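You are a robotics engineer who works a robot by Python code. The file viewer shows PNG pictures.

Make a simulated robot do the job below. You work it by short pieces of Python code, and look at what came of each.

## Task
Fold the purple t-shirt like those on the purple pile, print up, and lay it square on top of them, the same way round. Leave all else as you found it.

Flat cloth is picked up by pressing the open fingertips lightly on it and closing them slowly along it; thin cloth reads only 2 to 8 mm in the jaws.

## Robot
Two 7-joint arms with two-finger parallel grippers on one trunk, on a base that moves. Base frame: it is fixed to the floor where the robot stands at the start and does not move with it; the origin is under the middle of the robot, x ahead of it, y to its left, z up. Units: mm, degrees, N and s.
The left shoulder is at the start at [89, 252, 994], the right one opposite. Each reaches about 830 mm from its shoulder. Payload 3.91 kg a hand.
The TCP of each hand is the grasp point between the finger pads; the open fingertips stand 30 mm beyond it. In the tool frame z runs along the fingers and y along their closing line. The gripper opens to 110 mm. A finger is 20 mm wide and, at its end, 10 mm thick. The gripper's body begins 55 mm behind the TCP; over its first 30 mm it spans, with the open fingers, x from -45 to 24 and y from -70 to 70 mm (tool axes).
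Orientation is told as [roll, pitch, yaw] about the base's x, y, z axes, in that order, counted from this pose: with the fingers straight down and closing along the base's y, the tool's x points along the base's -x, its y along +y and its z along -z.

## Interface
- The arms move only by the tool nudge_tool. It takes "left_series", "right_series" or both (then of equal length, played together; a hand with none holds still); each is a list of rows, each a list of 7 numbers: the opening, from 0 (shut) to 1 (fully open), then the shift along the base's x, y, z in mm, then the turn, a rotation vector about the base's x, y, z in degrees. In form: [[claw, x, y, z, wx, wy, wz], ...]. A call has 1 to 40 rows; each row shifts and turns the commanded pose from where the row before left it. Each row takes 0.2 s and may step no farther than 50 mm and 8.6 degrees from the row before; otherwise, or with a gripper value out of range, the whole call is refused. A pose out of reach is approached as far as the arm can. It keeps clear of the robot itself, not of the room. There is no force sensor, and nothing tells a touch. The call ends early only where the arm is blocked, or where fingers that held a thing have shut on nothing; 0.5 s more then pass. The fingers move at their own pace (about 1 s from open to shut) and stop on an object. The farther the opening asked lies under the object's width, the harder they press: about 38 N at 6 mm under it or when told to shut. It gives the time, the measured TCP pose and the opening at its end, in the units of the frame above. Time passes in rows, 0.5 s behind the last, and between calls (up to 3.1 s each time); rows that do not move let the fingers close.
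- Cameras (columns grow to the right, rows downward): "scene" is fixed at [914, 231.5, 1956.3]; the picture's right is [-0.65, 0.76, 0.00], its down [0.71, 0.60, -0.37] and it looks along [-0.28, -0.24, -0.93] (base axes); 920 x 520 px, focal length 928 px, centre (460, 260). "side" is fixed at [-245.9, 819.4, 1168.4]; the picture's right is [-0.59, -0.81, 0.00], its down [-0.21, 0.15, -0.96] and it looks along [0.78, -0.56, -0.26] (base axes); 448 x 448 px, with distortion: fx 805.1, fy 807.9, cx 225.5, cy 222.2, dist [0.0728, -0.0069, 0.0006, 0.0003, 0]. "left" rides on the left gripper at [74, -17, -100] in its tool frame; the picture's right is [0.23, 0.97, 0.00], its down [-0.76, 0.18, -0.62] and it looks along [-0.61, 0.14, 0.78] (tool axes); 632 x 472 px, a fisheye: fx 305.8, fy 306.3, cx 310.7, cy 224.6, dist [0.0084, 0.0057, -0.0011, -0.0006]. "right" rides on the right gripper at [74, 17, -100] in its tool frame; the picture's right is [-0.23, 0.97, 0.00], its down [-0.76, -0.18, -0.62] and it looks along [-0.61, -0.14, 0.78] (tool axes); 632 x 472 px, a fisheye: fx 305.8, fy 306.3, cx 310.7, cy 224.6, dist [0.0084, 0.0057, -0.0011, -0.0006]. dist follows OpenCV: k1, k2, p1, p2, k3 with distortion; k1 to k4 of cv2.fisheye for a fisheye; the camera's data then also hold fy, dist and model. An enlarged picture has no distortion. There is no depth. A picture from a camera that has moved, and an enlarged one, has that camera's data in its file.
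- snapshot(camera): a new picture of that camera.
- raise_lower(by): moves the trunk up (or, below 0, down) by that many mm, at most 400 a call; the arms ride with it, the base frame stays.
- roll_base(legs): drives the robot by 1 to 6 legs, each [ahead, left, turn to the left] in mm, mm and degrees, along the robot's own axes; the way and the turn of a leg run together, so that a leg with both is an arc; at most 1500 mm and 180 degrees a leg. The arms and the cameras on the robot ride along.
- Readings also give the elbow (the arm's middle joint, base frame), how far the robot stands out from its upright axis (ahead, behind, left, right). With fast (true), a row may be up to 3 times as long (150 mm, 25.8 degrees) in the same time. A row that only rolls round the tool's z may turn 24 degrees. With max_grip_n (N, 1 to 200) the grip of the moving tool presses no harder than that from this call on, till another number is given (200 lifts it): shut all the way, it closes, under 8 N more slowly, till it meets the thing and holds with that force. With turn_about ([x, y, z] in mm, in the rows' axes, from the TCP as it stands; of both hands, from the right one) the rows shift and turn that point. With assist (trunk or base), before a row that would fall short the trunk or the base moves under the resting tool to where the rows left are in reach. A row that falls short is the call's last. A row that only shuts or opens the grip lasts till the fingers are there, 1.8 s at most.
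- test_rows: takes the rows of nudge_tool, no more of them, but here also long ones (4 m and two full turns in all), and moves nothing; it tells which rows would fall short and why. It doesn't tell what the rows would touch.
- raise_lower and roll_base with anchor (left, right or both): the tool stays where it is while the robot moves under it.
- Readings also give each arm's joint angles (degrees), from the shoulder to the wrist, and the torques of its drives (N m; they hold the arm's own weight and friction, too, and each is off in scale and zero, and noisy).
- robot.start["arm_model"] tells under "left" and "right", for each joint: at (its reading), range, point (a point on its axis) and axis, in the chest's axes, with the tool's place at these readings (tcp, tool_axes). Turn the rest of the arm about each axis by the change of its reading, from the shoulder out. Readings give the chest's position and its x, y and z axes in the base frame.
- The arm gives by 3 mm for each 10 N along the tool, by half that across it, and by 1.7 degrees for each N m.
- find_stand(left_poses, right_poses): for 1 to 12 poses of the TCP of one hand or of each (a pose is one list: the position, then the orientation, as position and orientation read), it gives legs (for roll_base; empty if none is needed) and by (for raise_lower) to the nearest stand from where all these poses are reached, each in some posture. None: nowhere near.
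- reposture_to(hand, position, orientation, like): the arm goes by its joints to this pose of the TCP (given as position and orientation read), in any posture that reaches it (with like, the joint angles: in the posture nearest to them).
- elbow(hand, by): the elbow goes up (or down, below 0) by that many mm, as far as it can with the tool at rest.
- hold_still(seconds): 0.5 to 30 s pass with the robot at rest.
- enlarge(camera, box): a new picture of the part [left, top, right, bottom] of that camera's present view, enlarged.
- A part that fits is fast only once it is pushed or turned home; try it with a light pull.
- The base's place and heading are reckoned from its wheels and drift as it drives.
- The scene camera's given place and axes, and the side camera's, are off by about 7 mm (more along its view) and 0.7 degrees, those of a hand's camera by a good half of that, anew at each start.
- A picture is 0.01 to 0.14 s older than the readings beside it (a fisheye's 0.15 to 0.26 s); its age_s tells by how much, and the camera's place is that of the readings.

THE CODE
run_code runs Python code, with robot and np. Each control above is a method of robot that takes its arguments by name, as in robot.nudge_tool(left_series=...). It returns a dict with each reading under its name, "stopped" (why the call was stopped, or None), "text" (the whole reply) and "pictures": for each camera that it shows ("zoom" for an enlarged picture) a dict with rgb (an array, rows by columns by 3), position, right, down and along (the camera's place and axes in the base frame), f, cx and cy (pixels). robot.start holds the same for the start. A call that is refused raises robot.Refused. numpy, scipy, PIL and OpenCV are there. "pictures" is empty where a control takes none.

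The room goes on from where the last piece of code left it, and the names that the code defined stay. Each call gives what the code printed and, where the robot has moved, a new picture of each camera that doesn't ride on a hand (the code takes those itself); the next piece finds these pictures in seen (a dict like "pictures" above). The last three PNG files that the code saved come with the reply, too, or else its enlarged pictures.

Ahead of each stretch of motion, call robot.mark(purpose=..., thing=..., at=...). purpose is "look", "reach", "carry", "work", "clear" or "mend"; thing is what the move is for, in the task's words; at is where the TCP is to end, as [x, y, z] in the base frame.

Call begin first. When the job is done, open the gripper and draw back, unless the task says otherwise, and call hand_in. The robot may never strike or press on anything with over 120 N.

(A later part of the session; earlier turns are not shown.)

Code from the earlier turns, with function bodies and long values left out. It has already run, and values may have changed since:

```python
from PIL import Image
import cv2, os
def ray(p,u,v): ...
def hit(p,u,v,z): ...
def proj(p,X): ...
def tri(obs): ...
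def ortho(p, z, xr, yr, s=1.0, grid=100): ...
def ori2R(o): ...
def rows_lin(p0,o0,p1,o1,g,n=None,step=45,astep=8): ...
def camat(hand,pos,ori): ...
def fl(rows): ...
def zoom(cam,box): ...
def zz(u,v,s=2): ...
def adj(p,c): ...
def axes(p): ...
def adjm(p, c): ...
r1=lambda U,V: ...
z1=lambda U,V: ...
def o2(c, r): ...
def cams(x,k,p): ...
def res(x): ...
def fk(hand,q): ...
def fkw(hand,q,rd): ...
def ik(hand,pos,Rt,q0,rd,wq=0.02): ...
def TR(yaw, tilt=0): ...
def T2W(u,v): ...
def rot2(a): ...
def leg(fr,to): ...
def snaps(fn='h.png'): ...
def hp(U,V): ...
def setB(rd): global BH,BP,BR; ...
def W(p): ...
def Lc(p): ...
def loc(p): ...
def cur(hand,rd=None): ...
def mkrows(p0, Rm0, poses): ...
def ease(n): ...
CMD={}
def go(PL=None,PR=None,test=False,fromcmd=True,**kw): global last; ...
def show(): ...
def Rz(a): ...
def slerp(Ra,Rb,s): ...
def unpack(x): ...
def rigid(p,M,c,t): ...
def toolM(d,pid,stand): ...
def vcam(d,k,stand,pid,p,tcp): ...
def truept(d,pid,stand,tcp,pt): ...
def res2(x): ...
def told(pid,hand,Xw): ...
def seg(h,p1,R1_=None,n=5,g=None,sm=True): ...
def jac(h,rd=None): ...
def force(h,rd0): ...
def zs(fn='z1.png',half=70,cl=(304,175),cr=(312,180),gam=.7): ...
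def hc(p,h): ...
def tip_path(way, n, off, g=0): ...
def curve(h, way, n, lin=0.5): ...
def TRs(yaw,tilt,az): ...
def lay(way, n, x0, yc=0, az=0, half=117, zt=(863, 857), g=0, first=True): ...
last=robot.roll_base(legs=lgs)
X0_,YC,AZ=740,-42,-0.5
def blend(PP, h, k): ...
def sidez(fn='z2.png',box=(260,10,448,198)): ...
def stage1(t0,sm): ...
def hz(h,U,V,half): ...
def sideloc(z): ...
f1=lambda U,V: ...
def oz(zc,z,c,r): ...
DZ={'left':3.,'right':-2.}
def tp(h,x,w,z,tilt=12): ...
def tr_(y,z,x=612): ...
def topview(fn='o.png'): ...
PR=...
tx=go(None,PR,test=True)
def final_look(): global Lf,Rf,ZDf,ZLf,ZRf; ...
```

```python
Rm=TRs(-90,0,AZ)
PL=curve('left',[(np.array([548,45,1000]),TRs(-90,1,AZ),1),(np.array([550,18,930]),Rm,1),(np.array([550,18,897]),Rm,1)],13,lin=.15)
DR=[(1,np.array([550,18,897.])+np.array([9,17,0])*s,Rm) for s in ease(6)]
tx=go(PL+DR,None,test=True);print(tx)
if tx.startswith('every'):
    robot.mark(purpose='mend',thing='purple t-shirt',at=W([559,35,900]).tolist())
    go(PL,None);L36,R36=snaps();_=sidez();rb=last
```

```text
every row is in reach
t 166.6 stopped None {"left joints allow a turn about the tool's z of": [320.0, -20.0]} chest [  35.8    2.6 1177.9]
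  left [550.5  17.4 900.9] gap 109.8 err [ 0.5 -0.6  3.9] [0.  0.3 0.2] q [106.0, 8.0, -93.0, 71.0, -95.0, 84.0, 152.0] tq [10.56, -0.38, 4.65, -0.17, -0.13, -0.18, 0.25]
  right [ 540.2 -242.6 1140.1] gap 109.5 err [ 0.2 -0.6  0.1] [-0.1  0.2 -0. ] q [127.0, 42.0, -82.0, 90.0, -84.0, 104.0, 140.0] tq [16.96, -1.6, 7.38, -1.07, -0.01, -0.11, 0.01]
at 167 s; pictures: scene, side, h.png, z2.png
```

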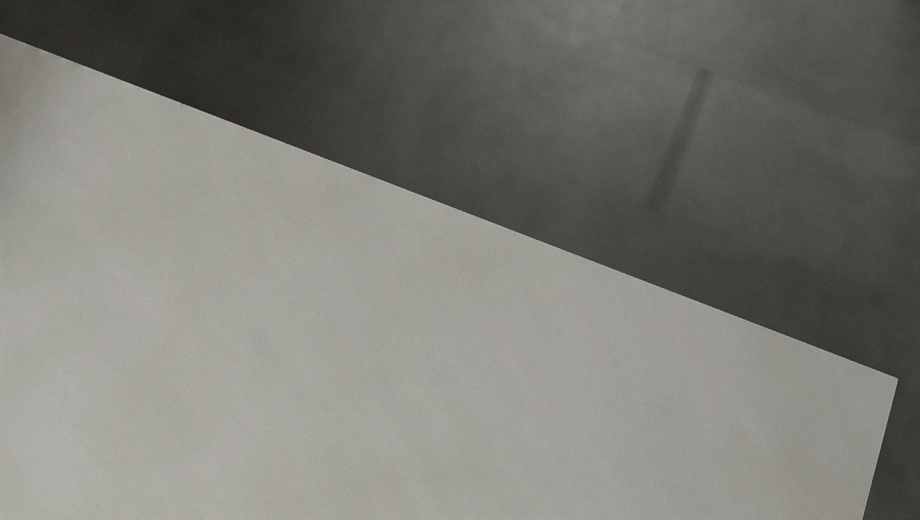

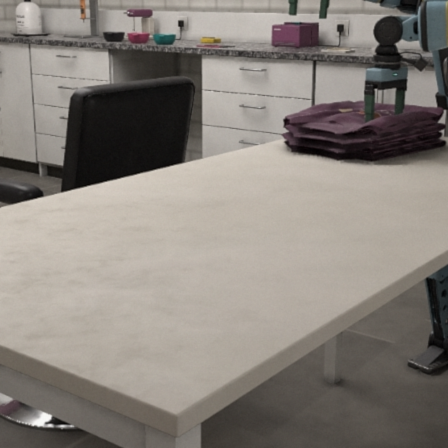

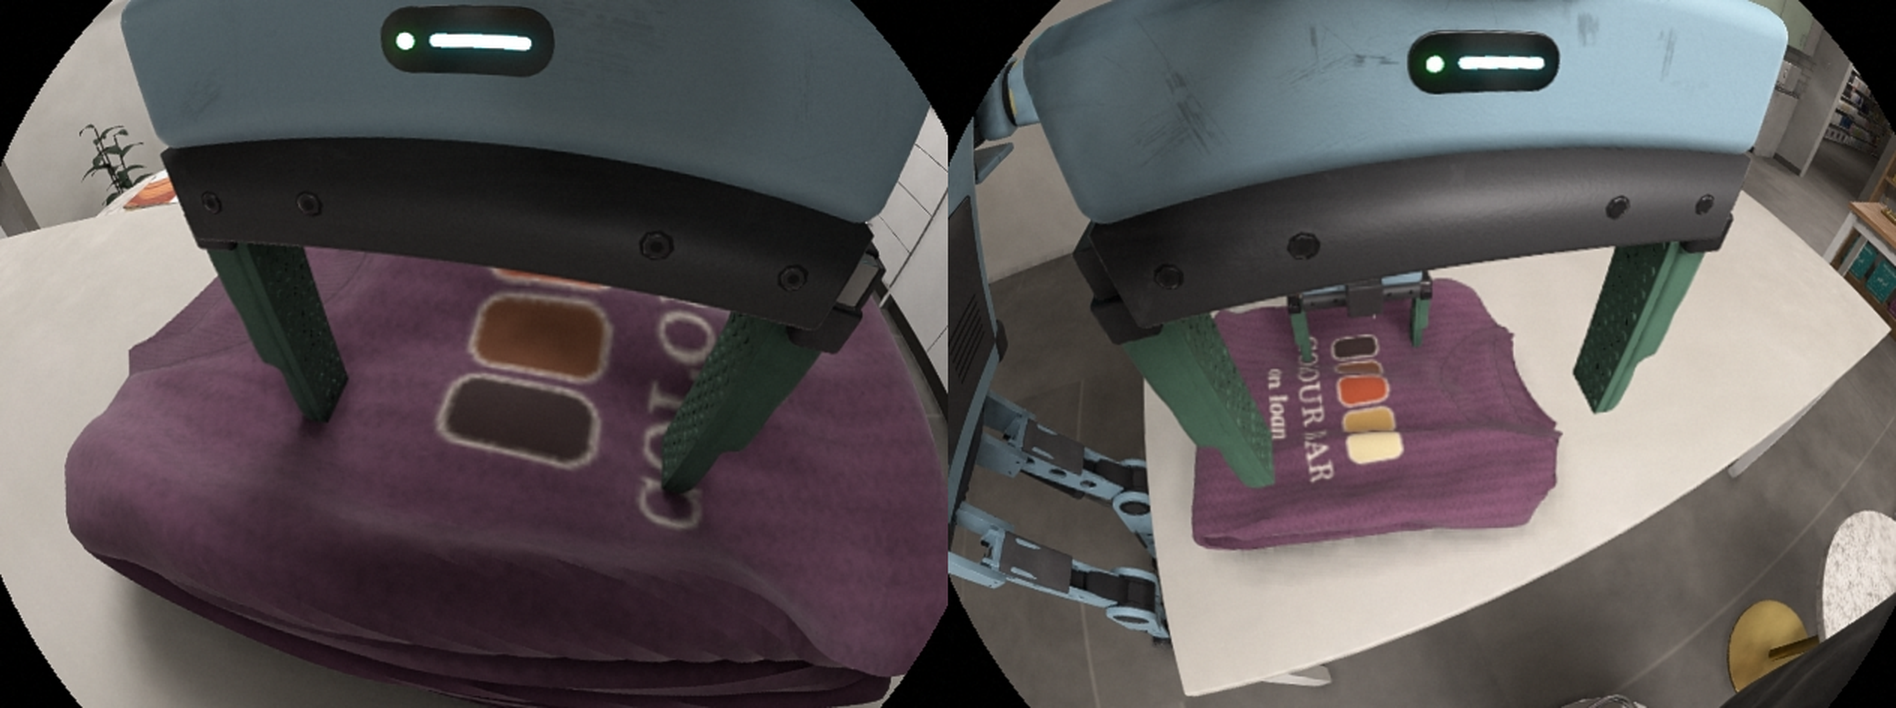

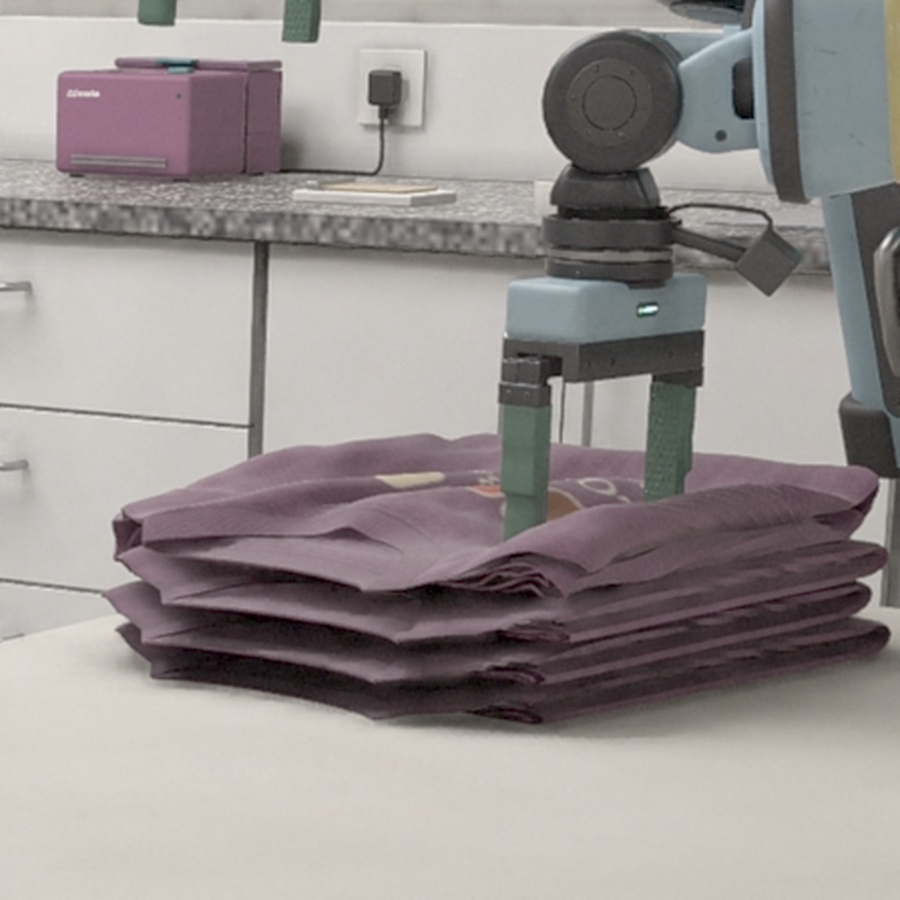

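```python
def rview(fn='o.png'):
    z=zoom('right',[170,20,470,290]);im=ortho(hc(z,'right'),872,(320,820),(-250,170),2,50)
    Image.fromarray(np.hstack([ortho(hc(ZRf,'right'),872,(320,820),(-250,170),2,50),im])).save(fn);return z
go(seg('left',[555,28,897],n=4,g=1),None);print(force('left',rb));_=sidez();_=rview()
```

```text
t 167.7 stopped None {"left joints allow a turn about the tool's z of": [320.0, -20.0]} chest [  35.4    1.8 1177.8]
  left [553.3  23.2 901. ] gap 110.2 err [-1.7 -4.8  4. ] [-0.5  0.4  0.1] q [106.0, 10.0, -93.0, 71.0, -95.0, 84.0, 151.0] tq [11.14, 2.47, 3.75, -1.56, -1.08, 0.62, 0.14]
  right [ 539.7 -243.3 1140.1] gap 109.5 err [-0.3 -1.3  0.1] [0.  0.1 0. ] q [127.0, 42.0, -82.0, 90.0, -84.0, 104.0, 140.0] tq [17.42, -1.72, 7.24, -1.24, 0.03, -0.13, 0.01]
[-1.7 -4.8 -0.1]
at 168 s; pictures: scene, side, z2.png, o.png
```

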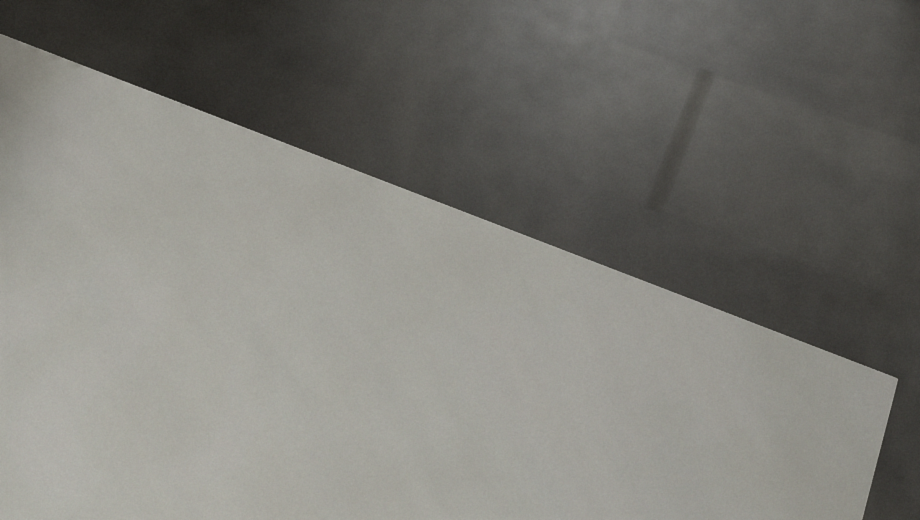

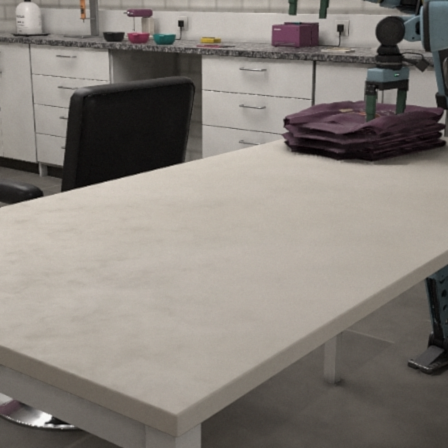

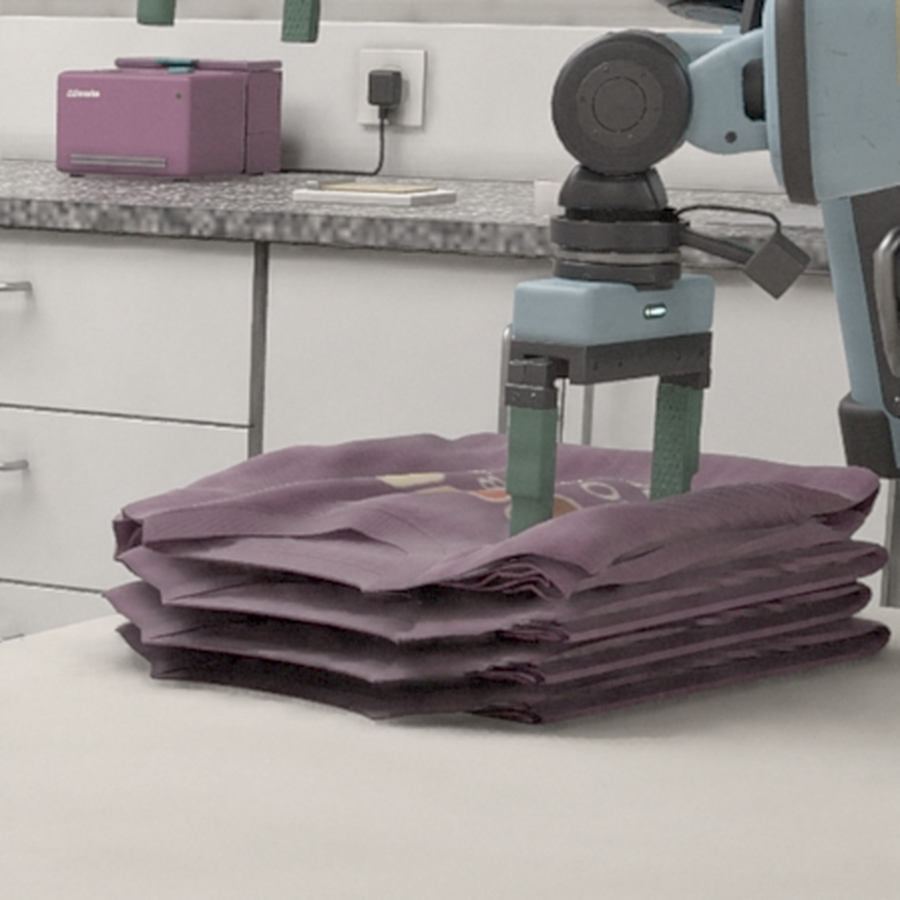

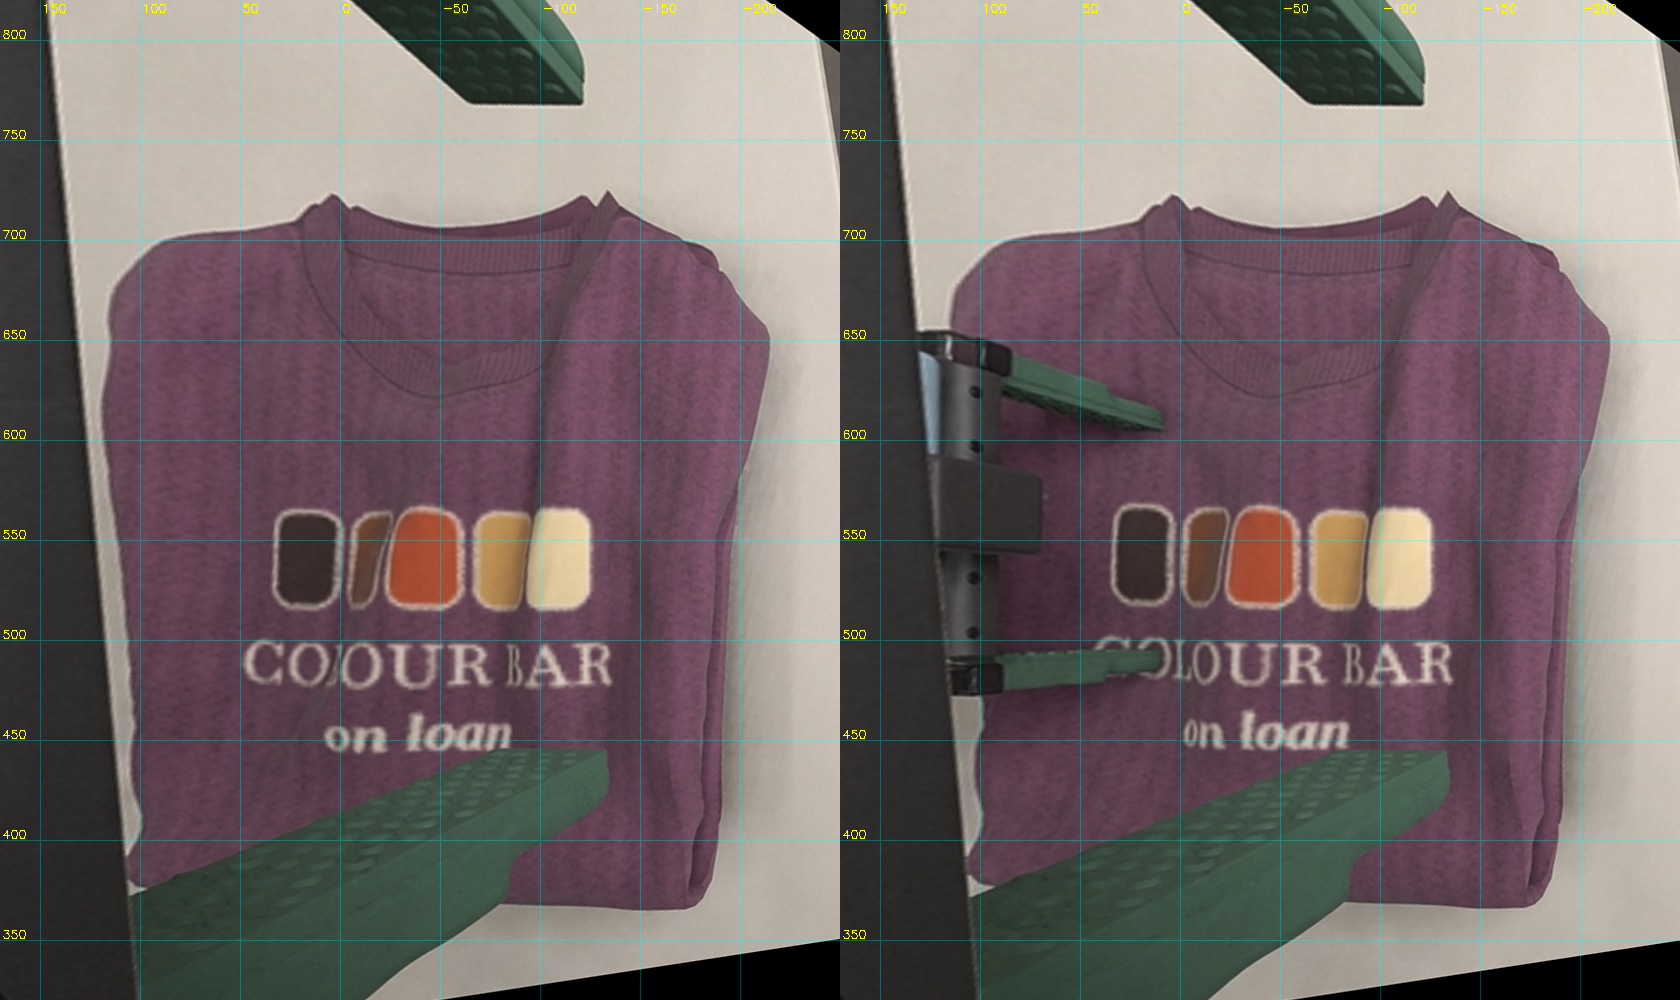

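```python
go(seg('left',[561,42,897],n=5,g=1),None);print(force('left',rb));_=sidez();_=rview()
```

```text
t 169.0 stopped None {"left joints allow a turn about the tool's z of": [320.0, -20.0]} chest [  35.5    1.7 1177.8]
  left [559.7  37.1 901. ] gap 110.2 err [-1.3 -4.9  4. ] [-0.6  0.3 -0. ] q [106.0, 11.0, -93.0, 71.0, -95.0, 83.0, 150.0] tq [11.3, 2.53, 3.73, -1.75, -1.09, 0.78, 0.16]
  right [ 539.8 -243.3 1140.1] gap 109.5 err [-0.2 -1.3  0.1] [0.  0.1 0. ] q [127.0, 42.0, -82.0, 90.0, -84.0, 104.0, 140.0] tq [17.4, -2.26, 7.21, -0.93, 0.04, -0.15, -0.03]
[-1.7 -5.2 -0.4]
at 169 s; pictures: scene, side, z2.png, o.png
```

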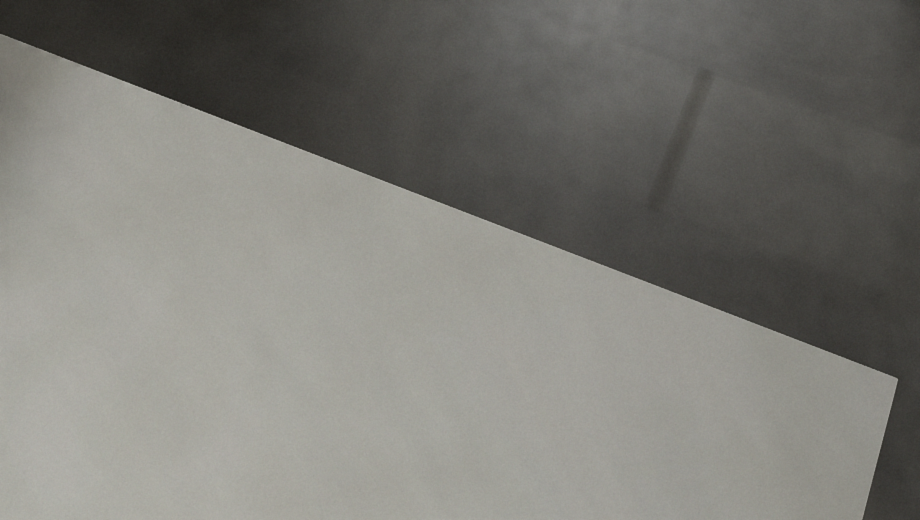

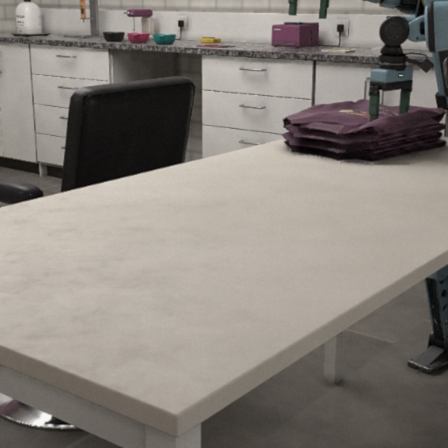

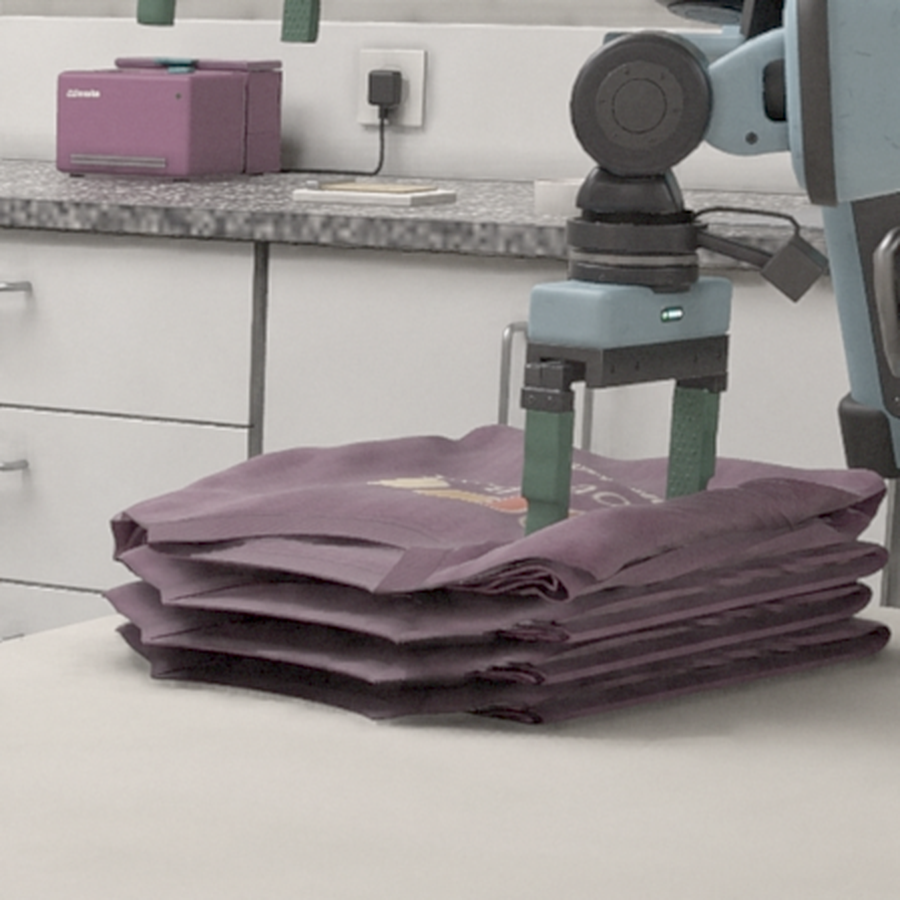

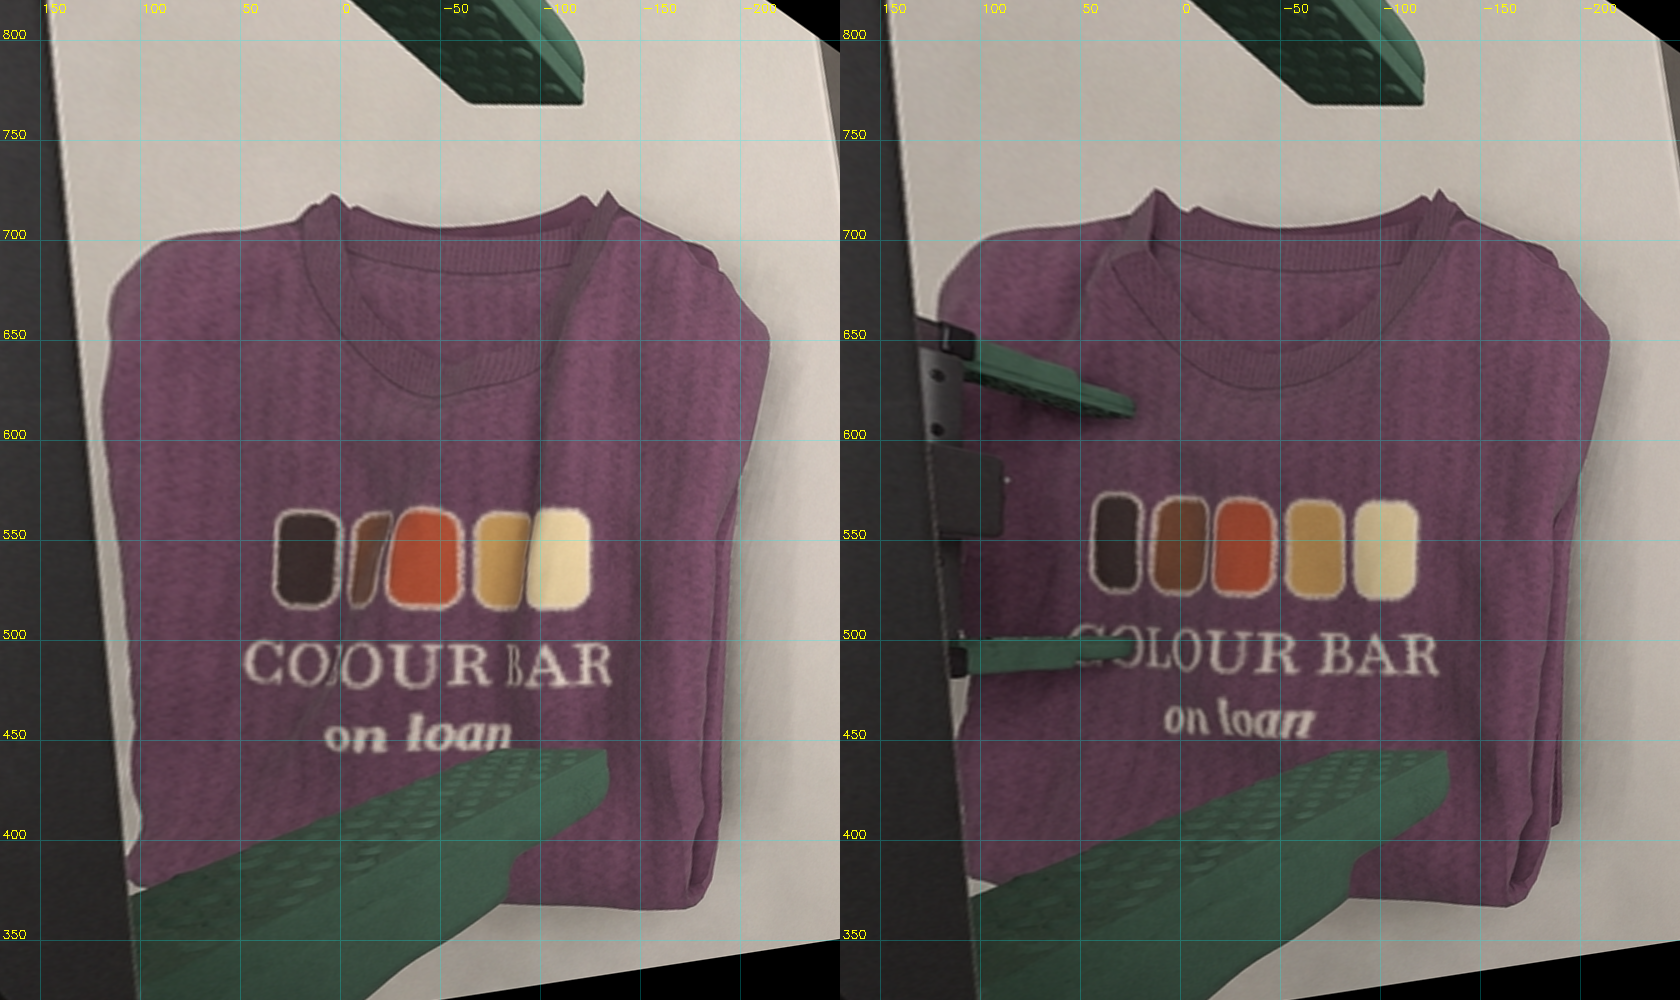

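```python
Rm=CMD['left'][1]
PL=curve('left',[(np.array([561,42,925]),Rm,1),(np.array([558,55,990]),Rm,1),(np.array([540,YC+200,1140]),TRs(-90,5,AZ),1)],13,lin=.15)
tx=go(PL,None,test=True);print(tx)
if tx.startswith('every'):
    robot.mark(purpose='clear',thing='purple t-shirt',at=W(PL[-1][1]).tolist())
    go(PL,None);final_look()
```

```text
every row is in reach
t 172.1 stopped None {"left joints allow a turn about the tool's z of": [320.0, -20.0]} chest [  36.3    2.4 1177.5]
  left [ 539.8  156.9 1140.4] gap 110.2 err [-0.2 -1.1  0.4] [-0.2  0.2 -0.1] q [127.0, 30.0, -82.0, 87.0, -82.0, 102.0, 148.0] tq [12.99, 0.36, 7.05, -1.08, -0.07, 0.11, 0.28]
  right [ 540.7 -243.  1139.8] gap 109.5 err [ 0.7 -1.  -0.2] [0.  0.2 0. ] q [127.0, 42.0, -82.0, 90.0, -84.0, 104.0, 140.0] tq [17.49, -2.49, 7.23, -1.23, -0.01, -0.13, -0.03]
at 172 s; pictures: scene, side, h.png, z2.png, o.png
```

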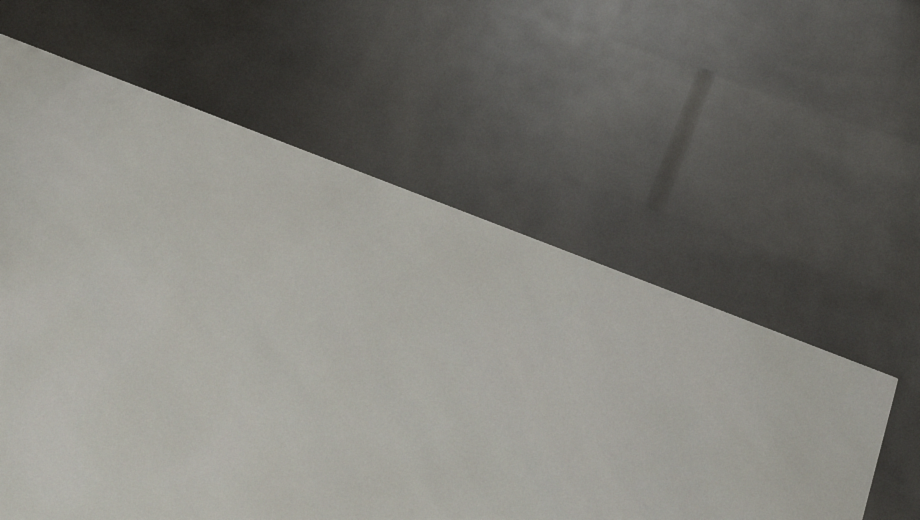

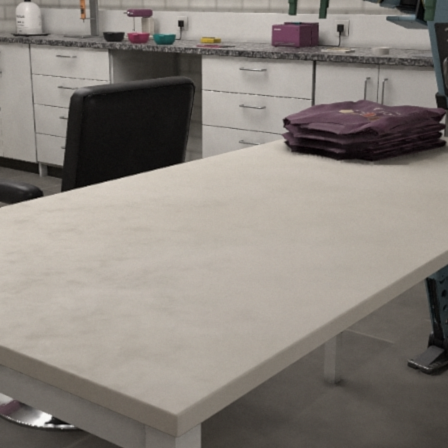

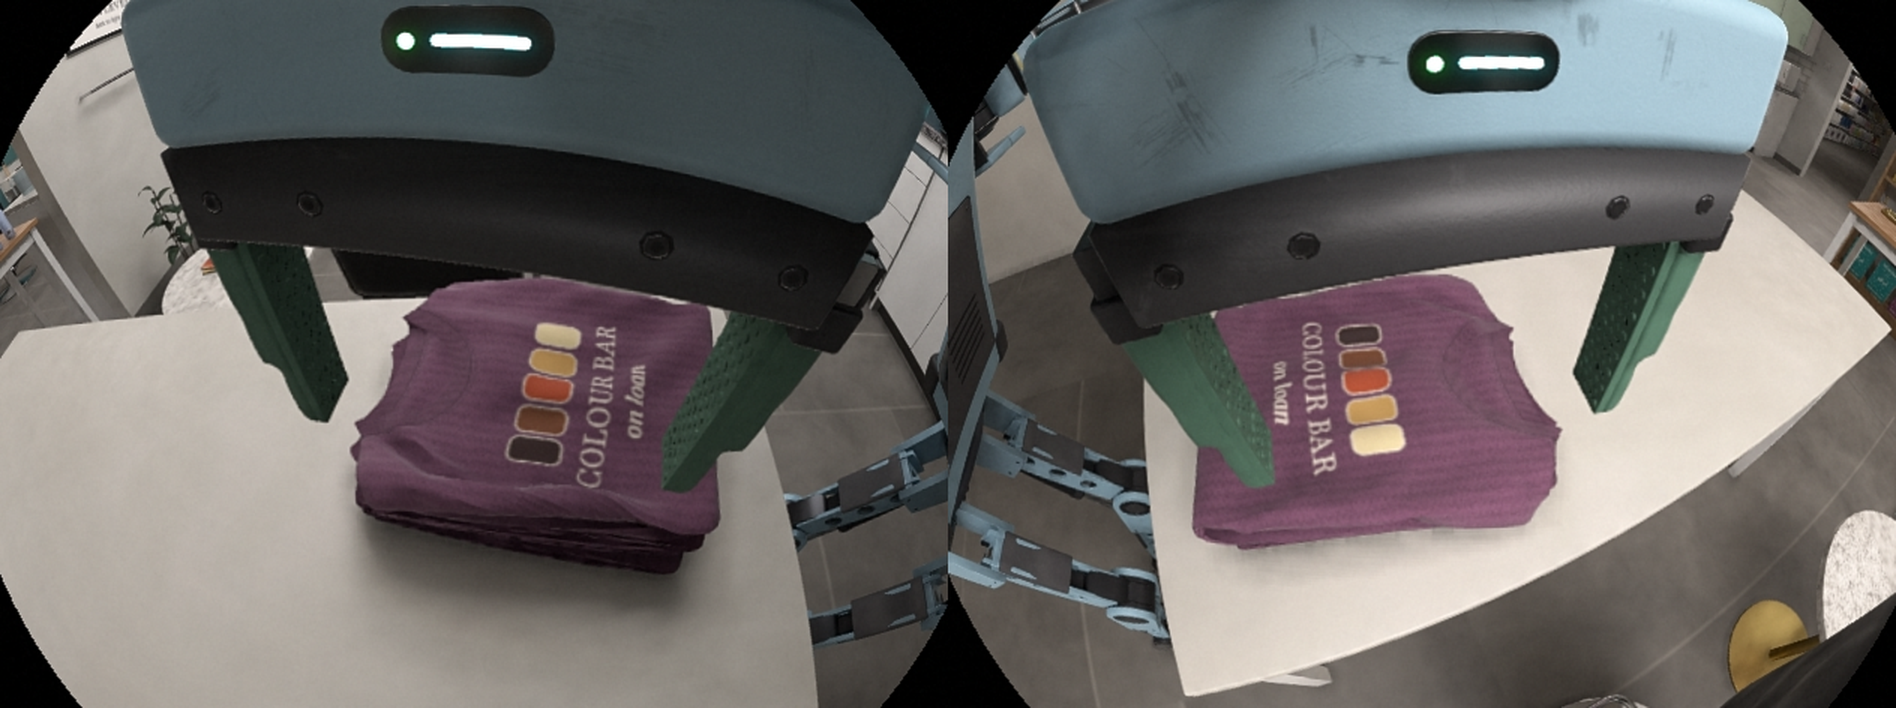

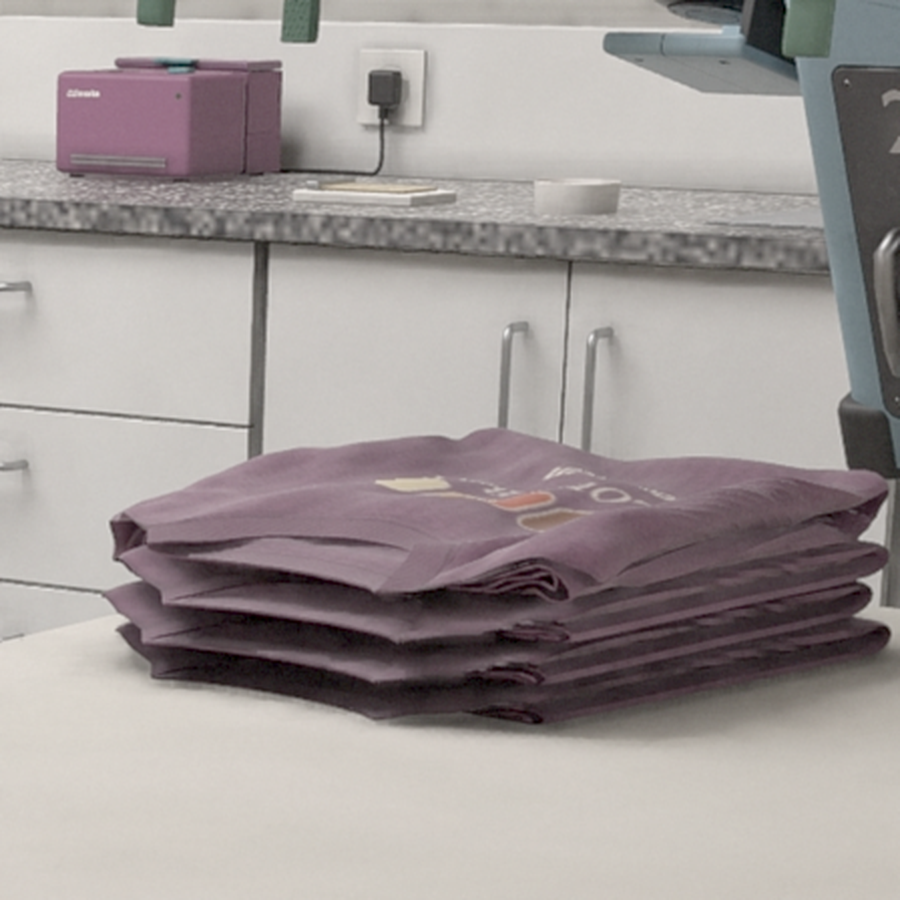

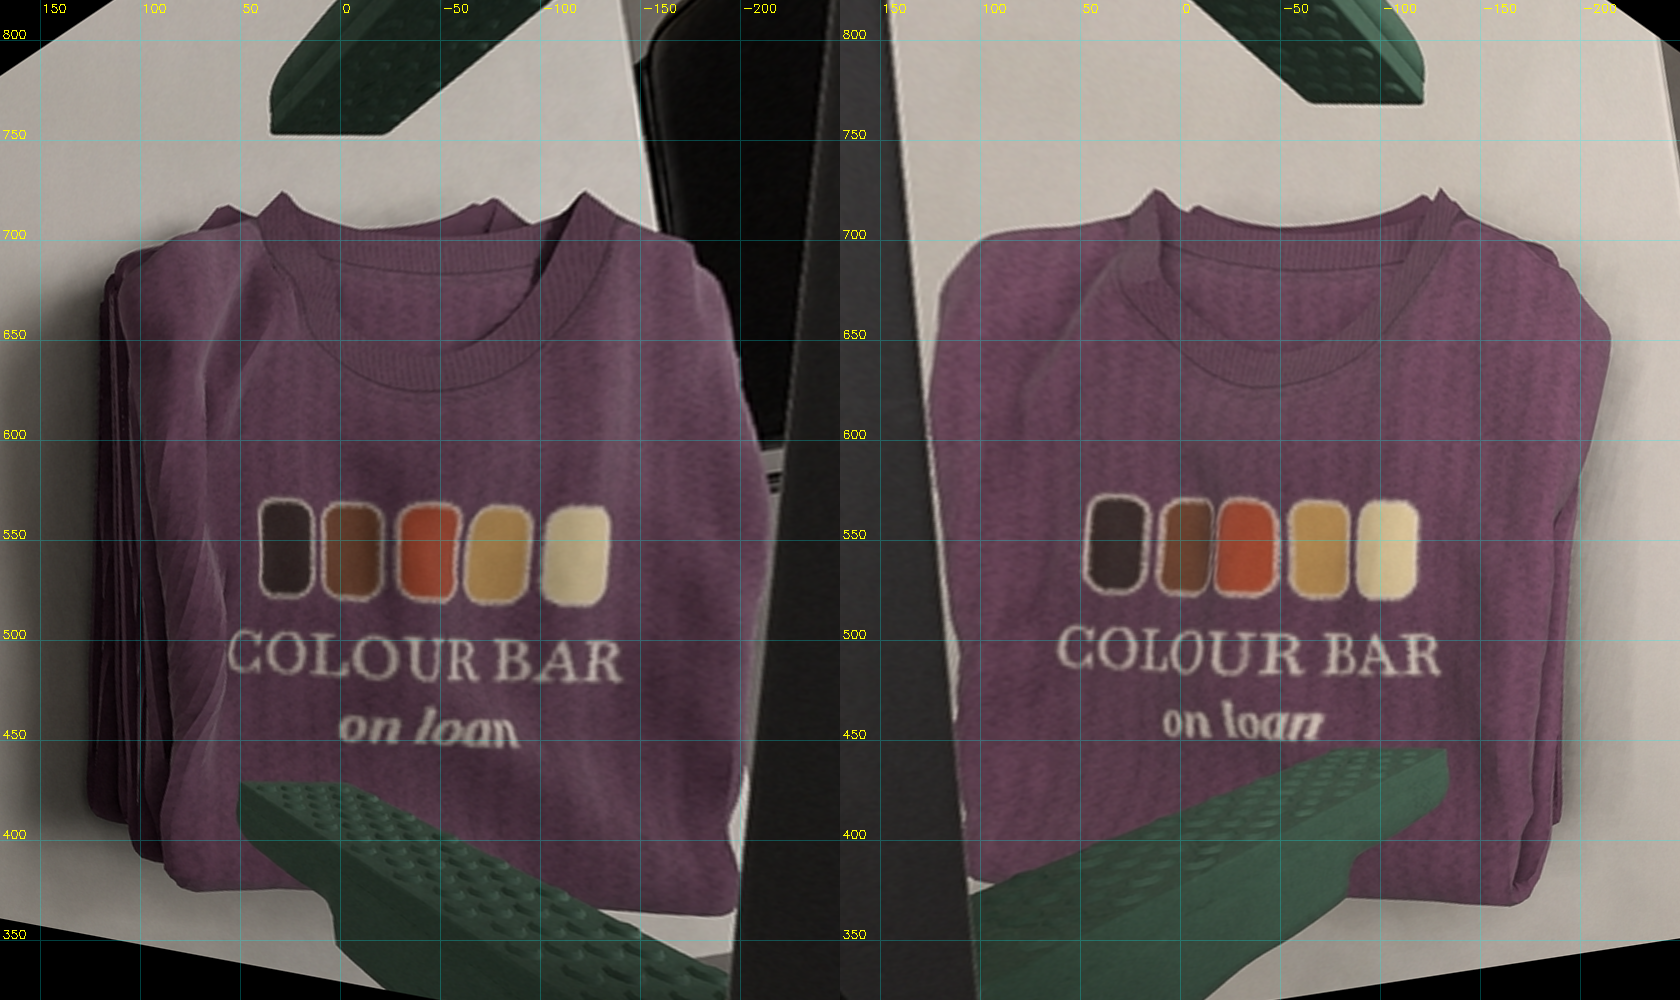

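```python
ZLc=hc(ZLf,'left');ZRc=hc(ZRf,'right')
for nm,l,r in [('neckR',(585,191),(1441-840,188)),('neckL',(282,191),(1156-840,189)),('red',(428,552),(1246-840,547)),('black',(287,549),(1116-840,545)),('cream',(577,555),(1388-840,550)),('pile neckR',(495,198),(1423-840,195))]:
    print(nm,tri([oz(ZLc,876,*l),oz(ZRc,872,*r)]))
ZDc=sideloc(ZDf)
for nm,uv,y in[('left ridge',(780,480),65),('right ridge',(300,447),-155),('fold L',(875,471),85),('fold R',(497,428),-160)]:
    o,d=ray(ZDc,uv[0]*448/900,uv[1]*448/900);print(nm,(o+d*(y-o[1])/d[1]).round())
z=zoom('side',[260,10,448,198])
print('change since the hands left',np.abs(cv2.GaussianBlur(z['rgb'],(5,5),0).astype(int)-cv2.GaussianBlur(ZDf['rgb'],(5,5),0)).mean())
Image.fromarray((255*(z['rgb']/255.)**.6).astype(np.uint8)).resize((900,900),Image.LANCZOS).save('z2.png')
```

```text
neckR (array([ 728. , -129. ,  869.2]), [np.float64(0.3), np.float64(0.3)])
neckL (array([731.9,  21.3, 862. ]), [np.float64(0.5), np.float64(0.5)])
red (array([544.7, -40.1, 881. ]), [np.float64(1.0), np.float64(1.0)])
black (array([546.2,  27.1, 877.1]), [np.float64(0.8), np.float64(0.8)])
cream (array([ 543. , -111. ,  883.7]), [np.float64(1.0), np.float64(1.0)])
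pile neckR (array([ 739.2, -105.7,  843. ]), [np.float64(0.1), np.float64(0.1)])
left ridge [445.  65. 893.]
right ridge [ 570. -155.  901.]
fold L [385.  85. 895.]
fold R [ 384. -160.  896.]
change since the hands left 0.6154320126488095
at 172 s; pictures: z2.png
```

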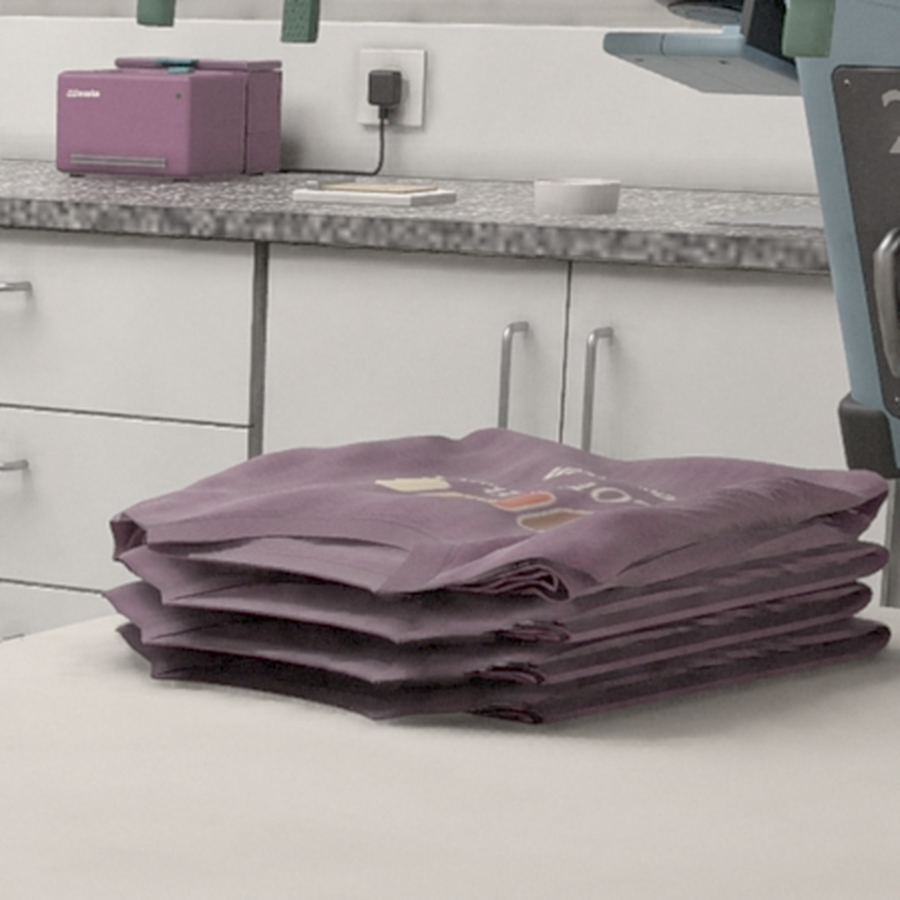

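Request:
hand_in()

```text
Handed in.
```

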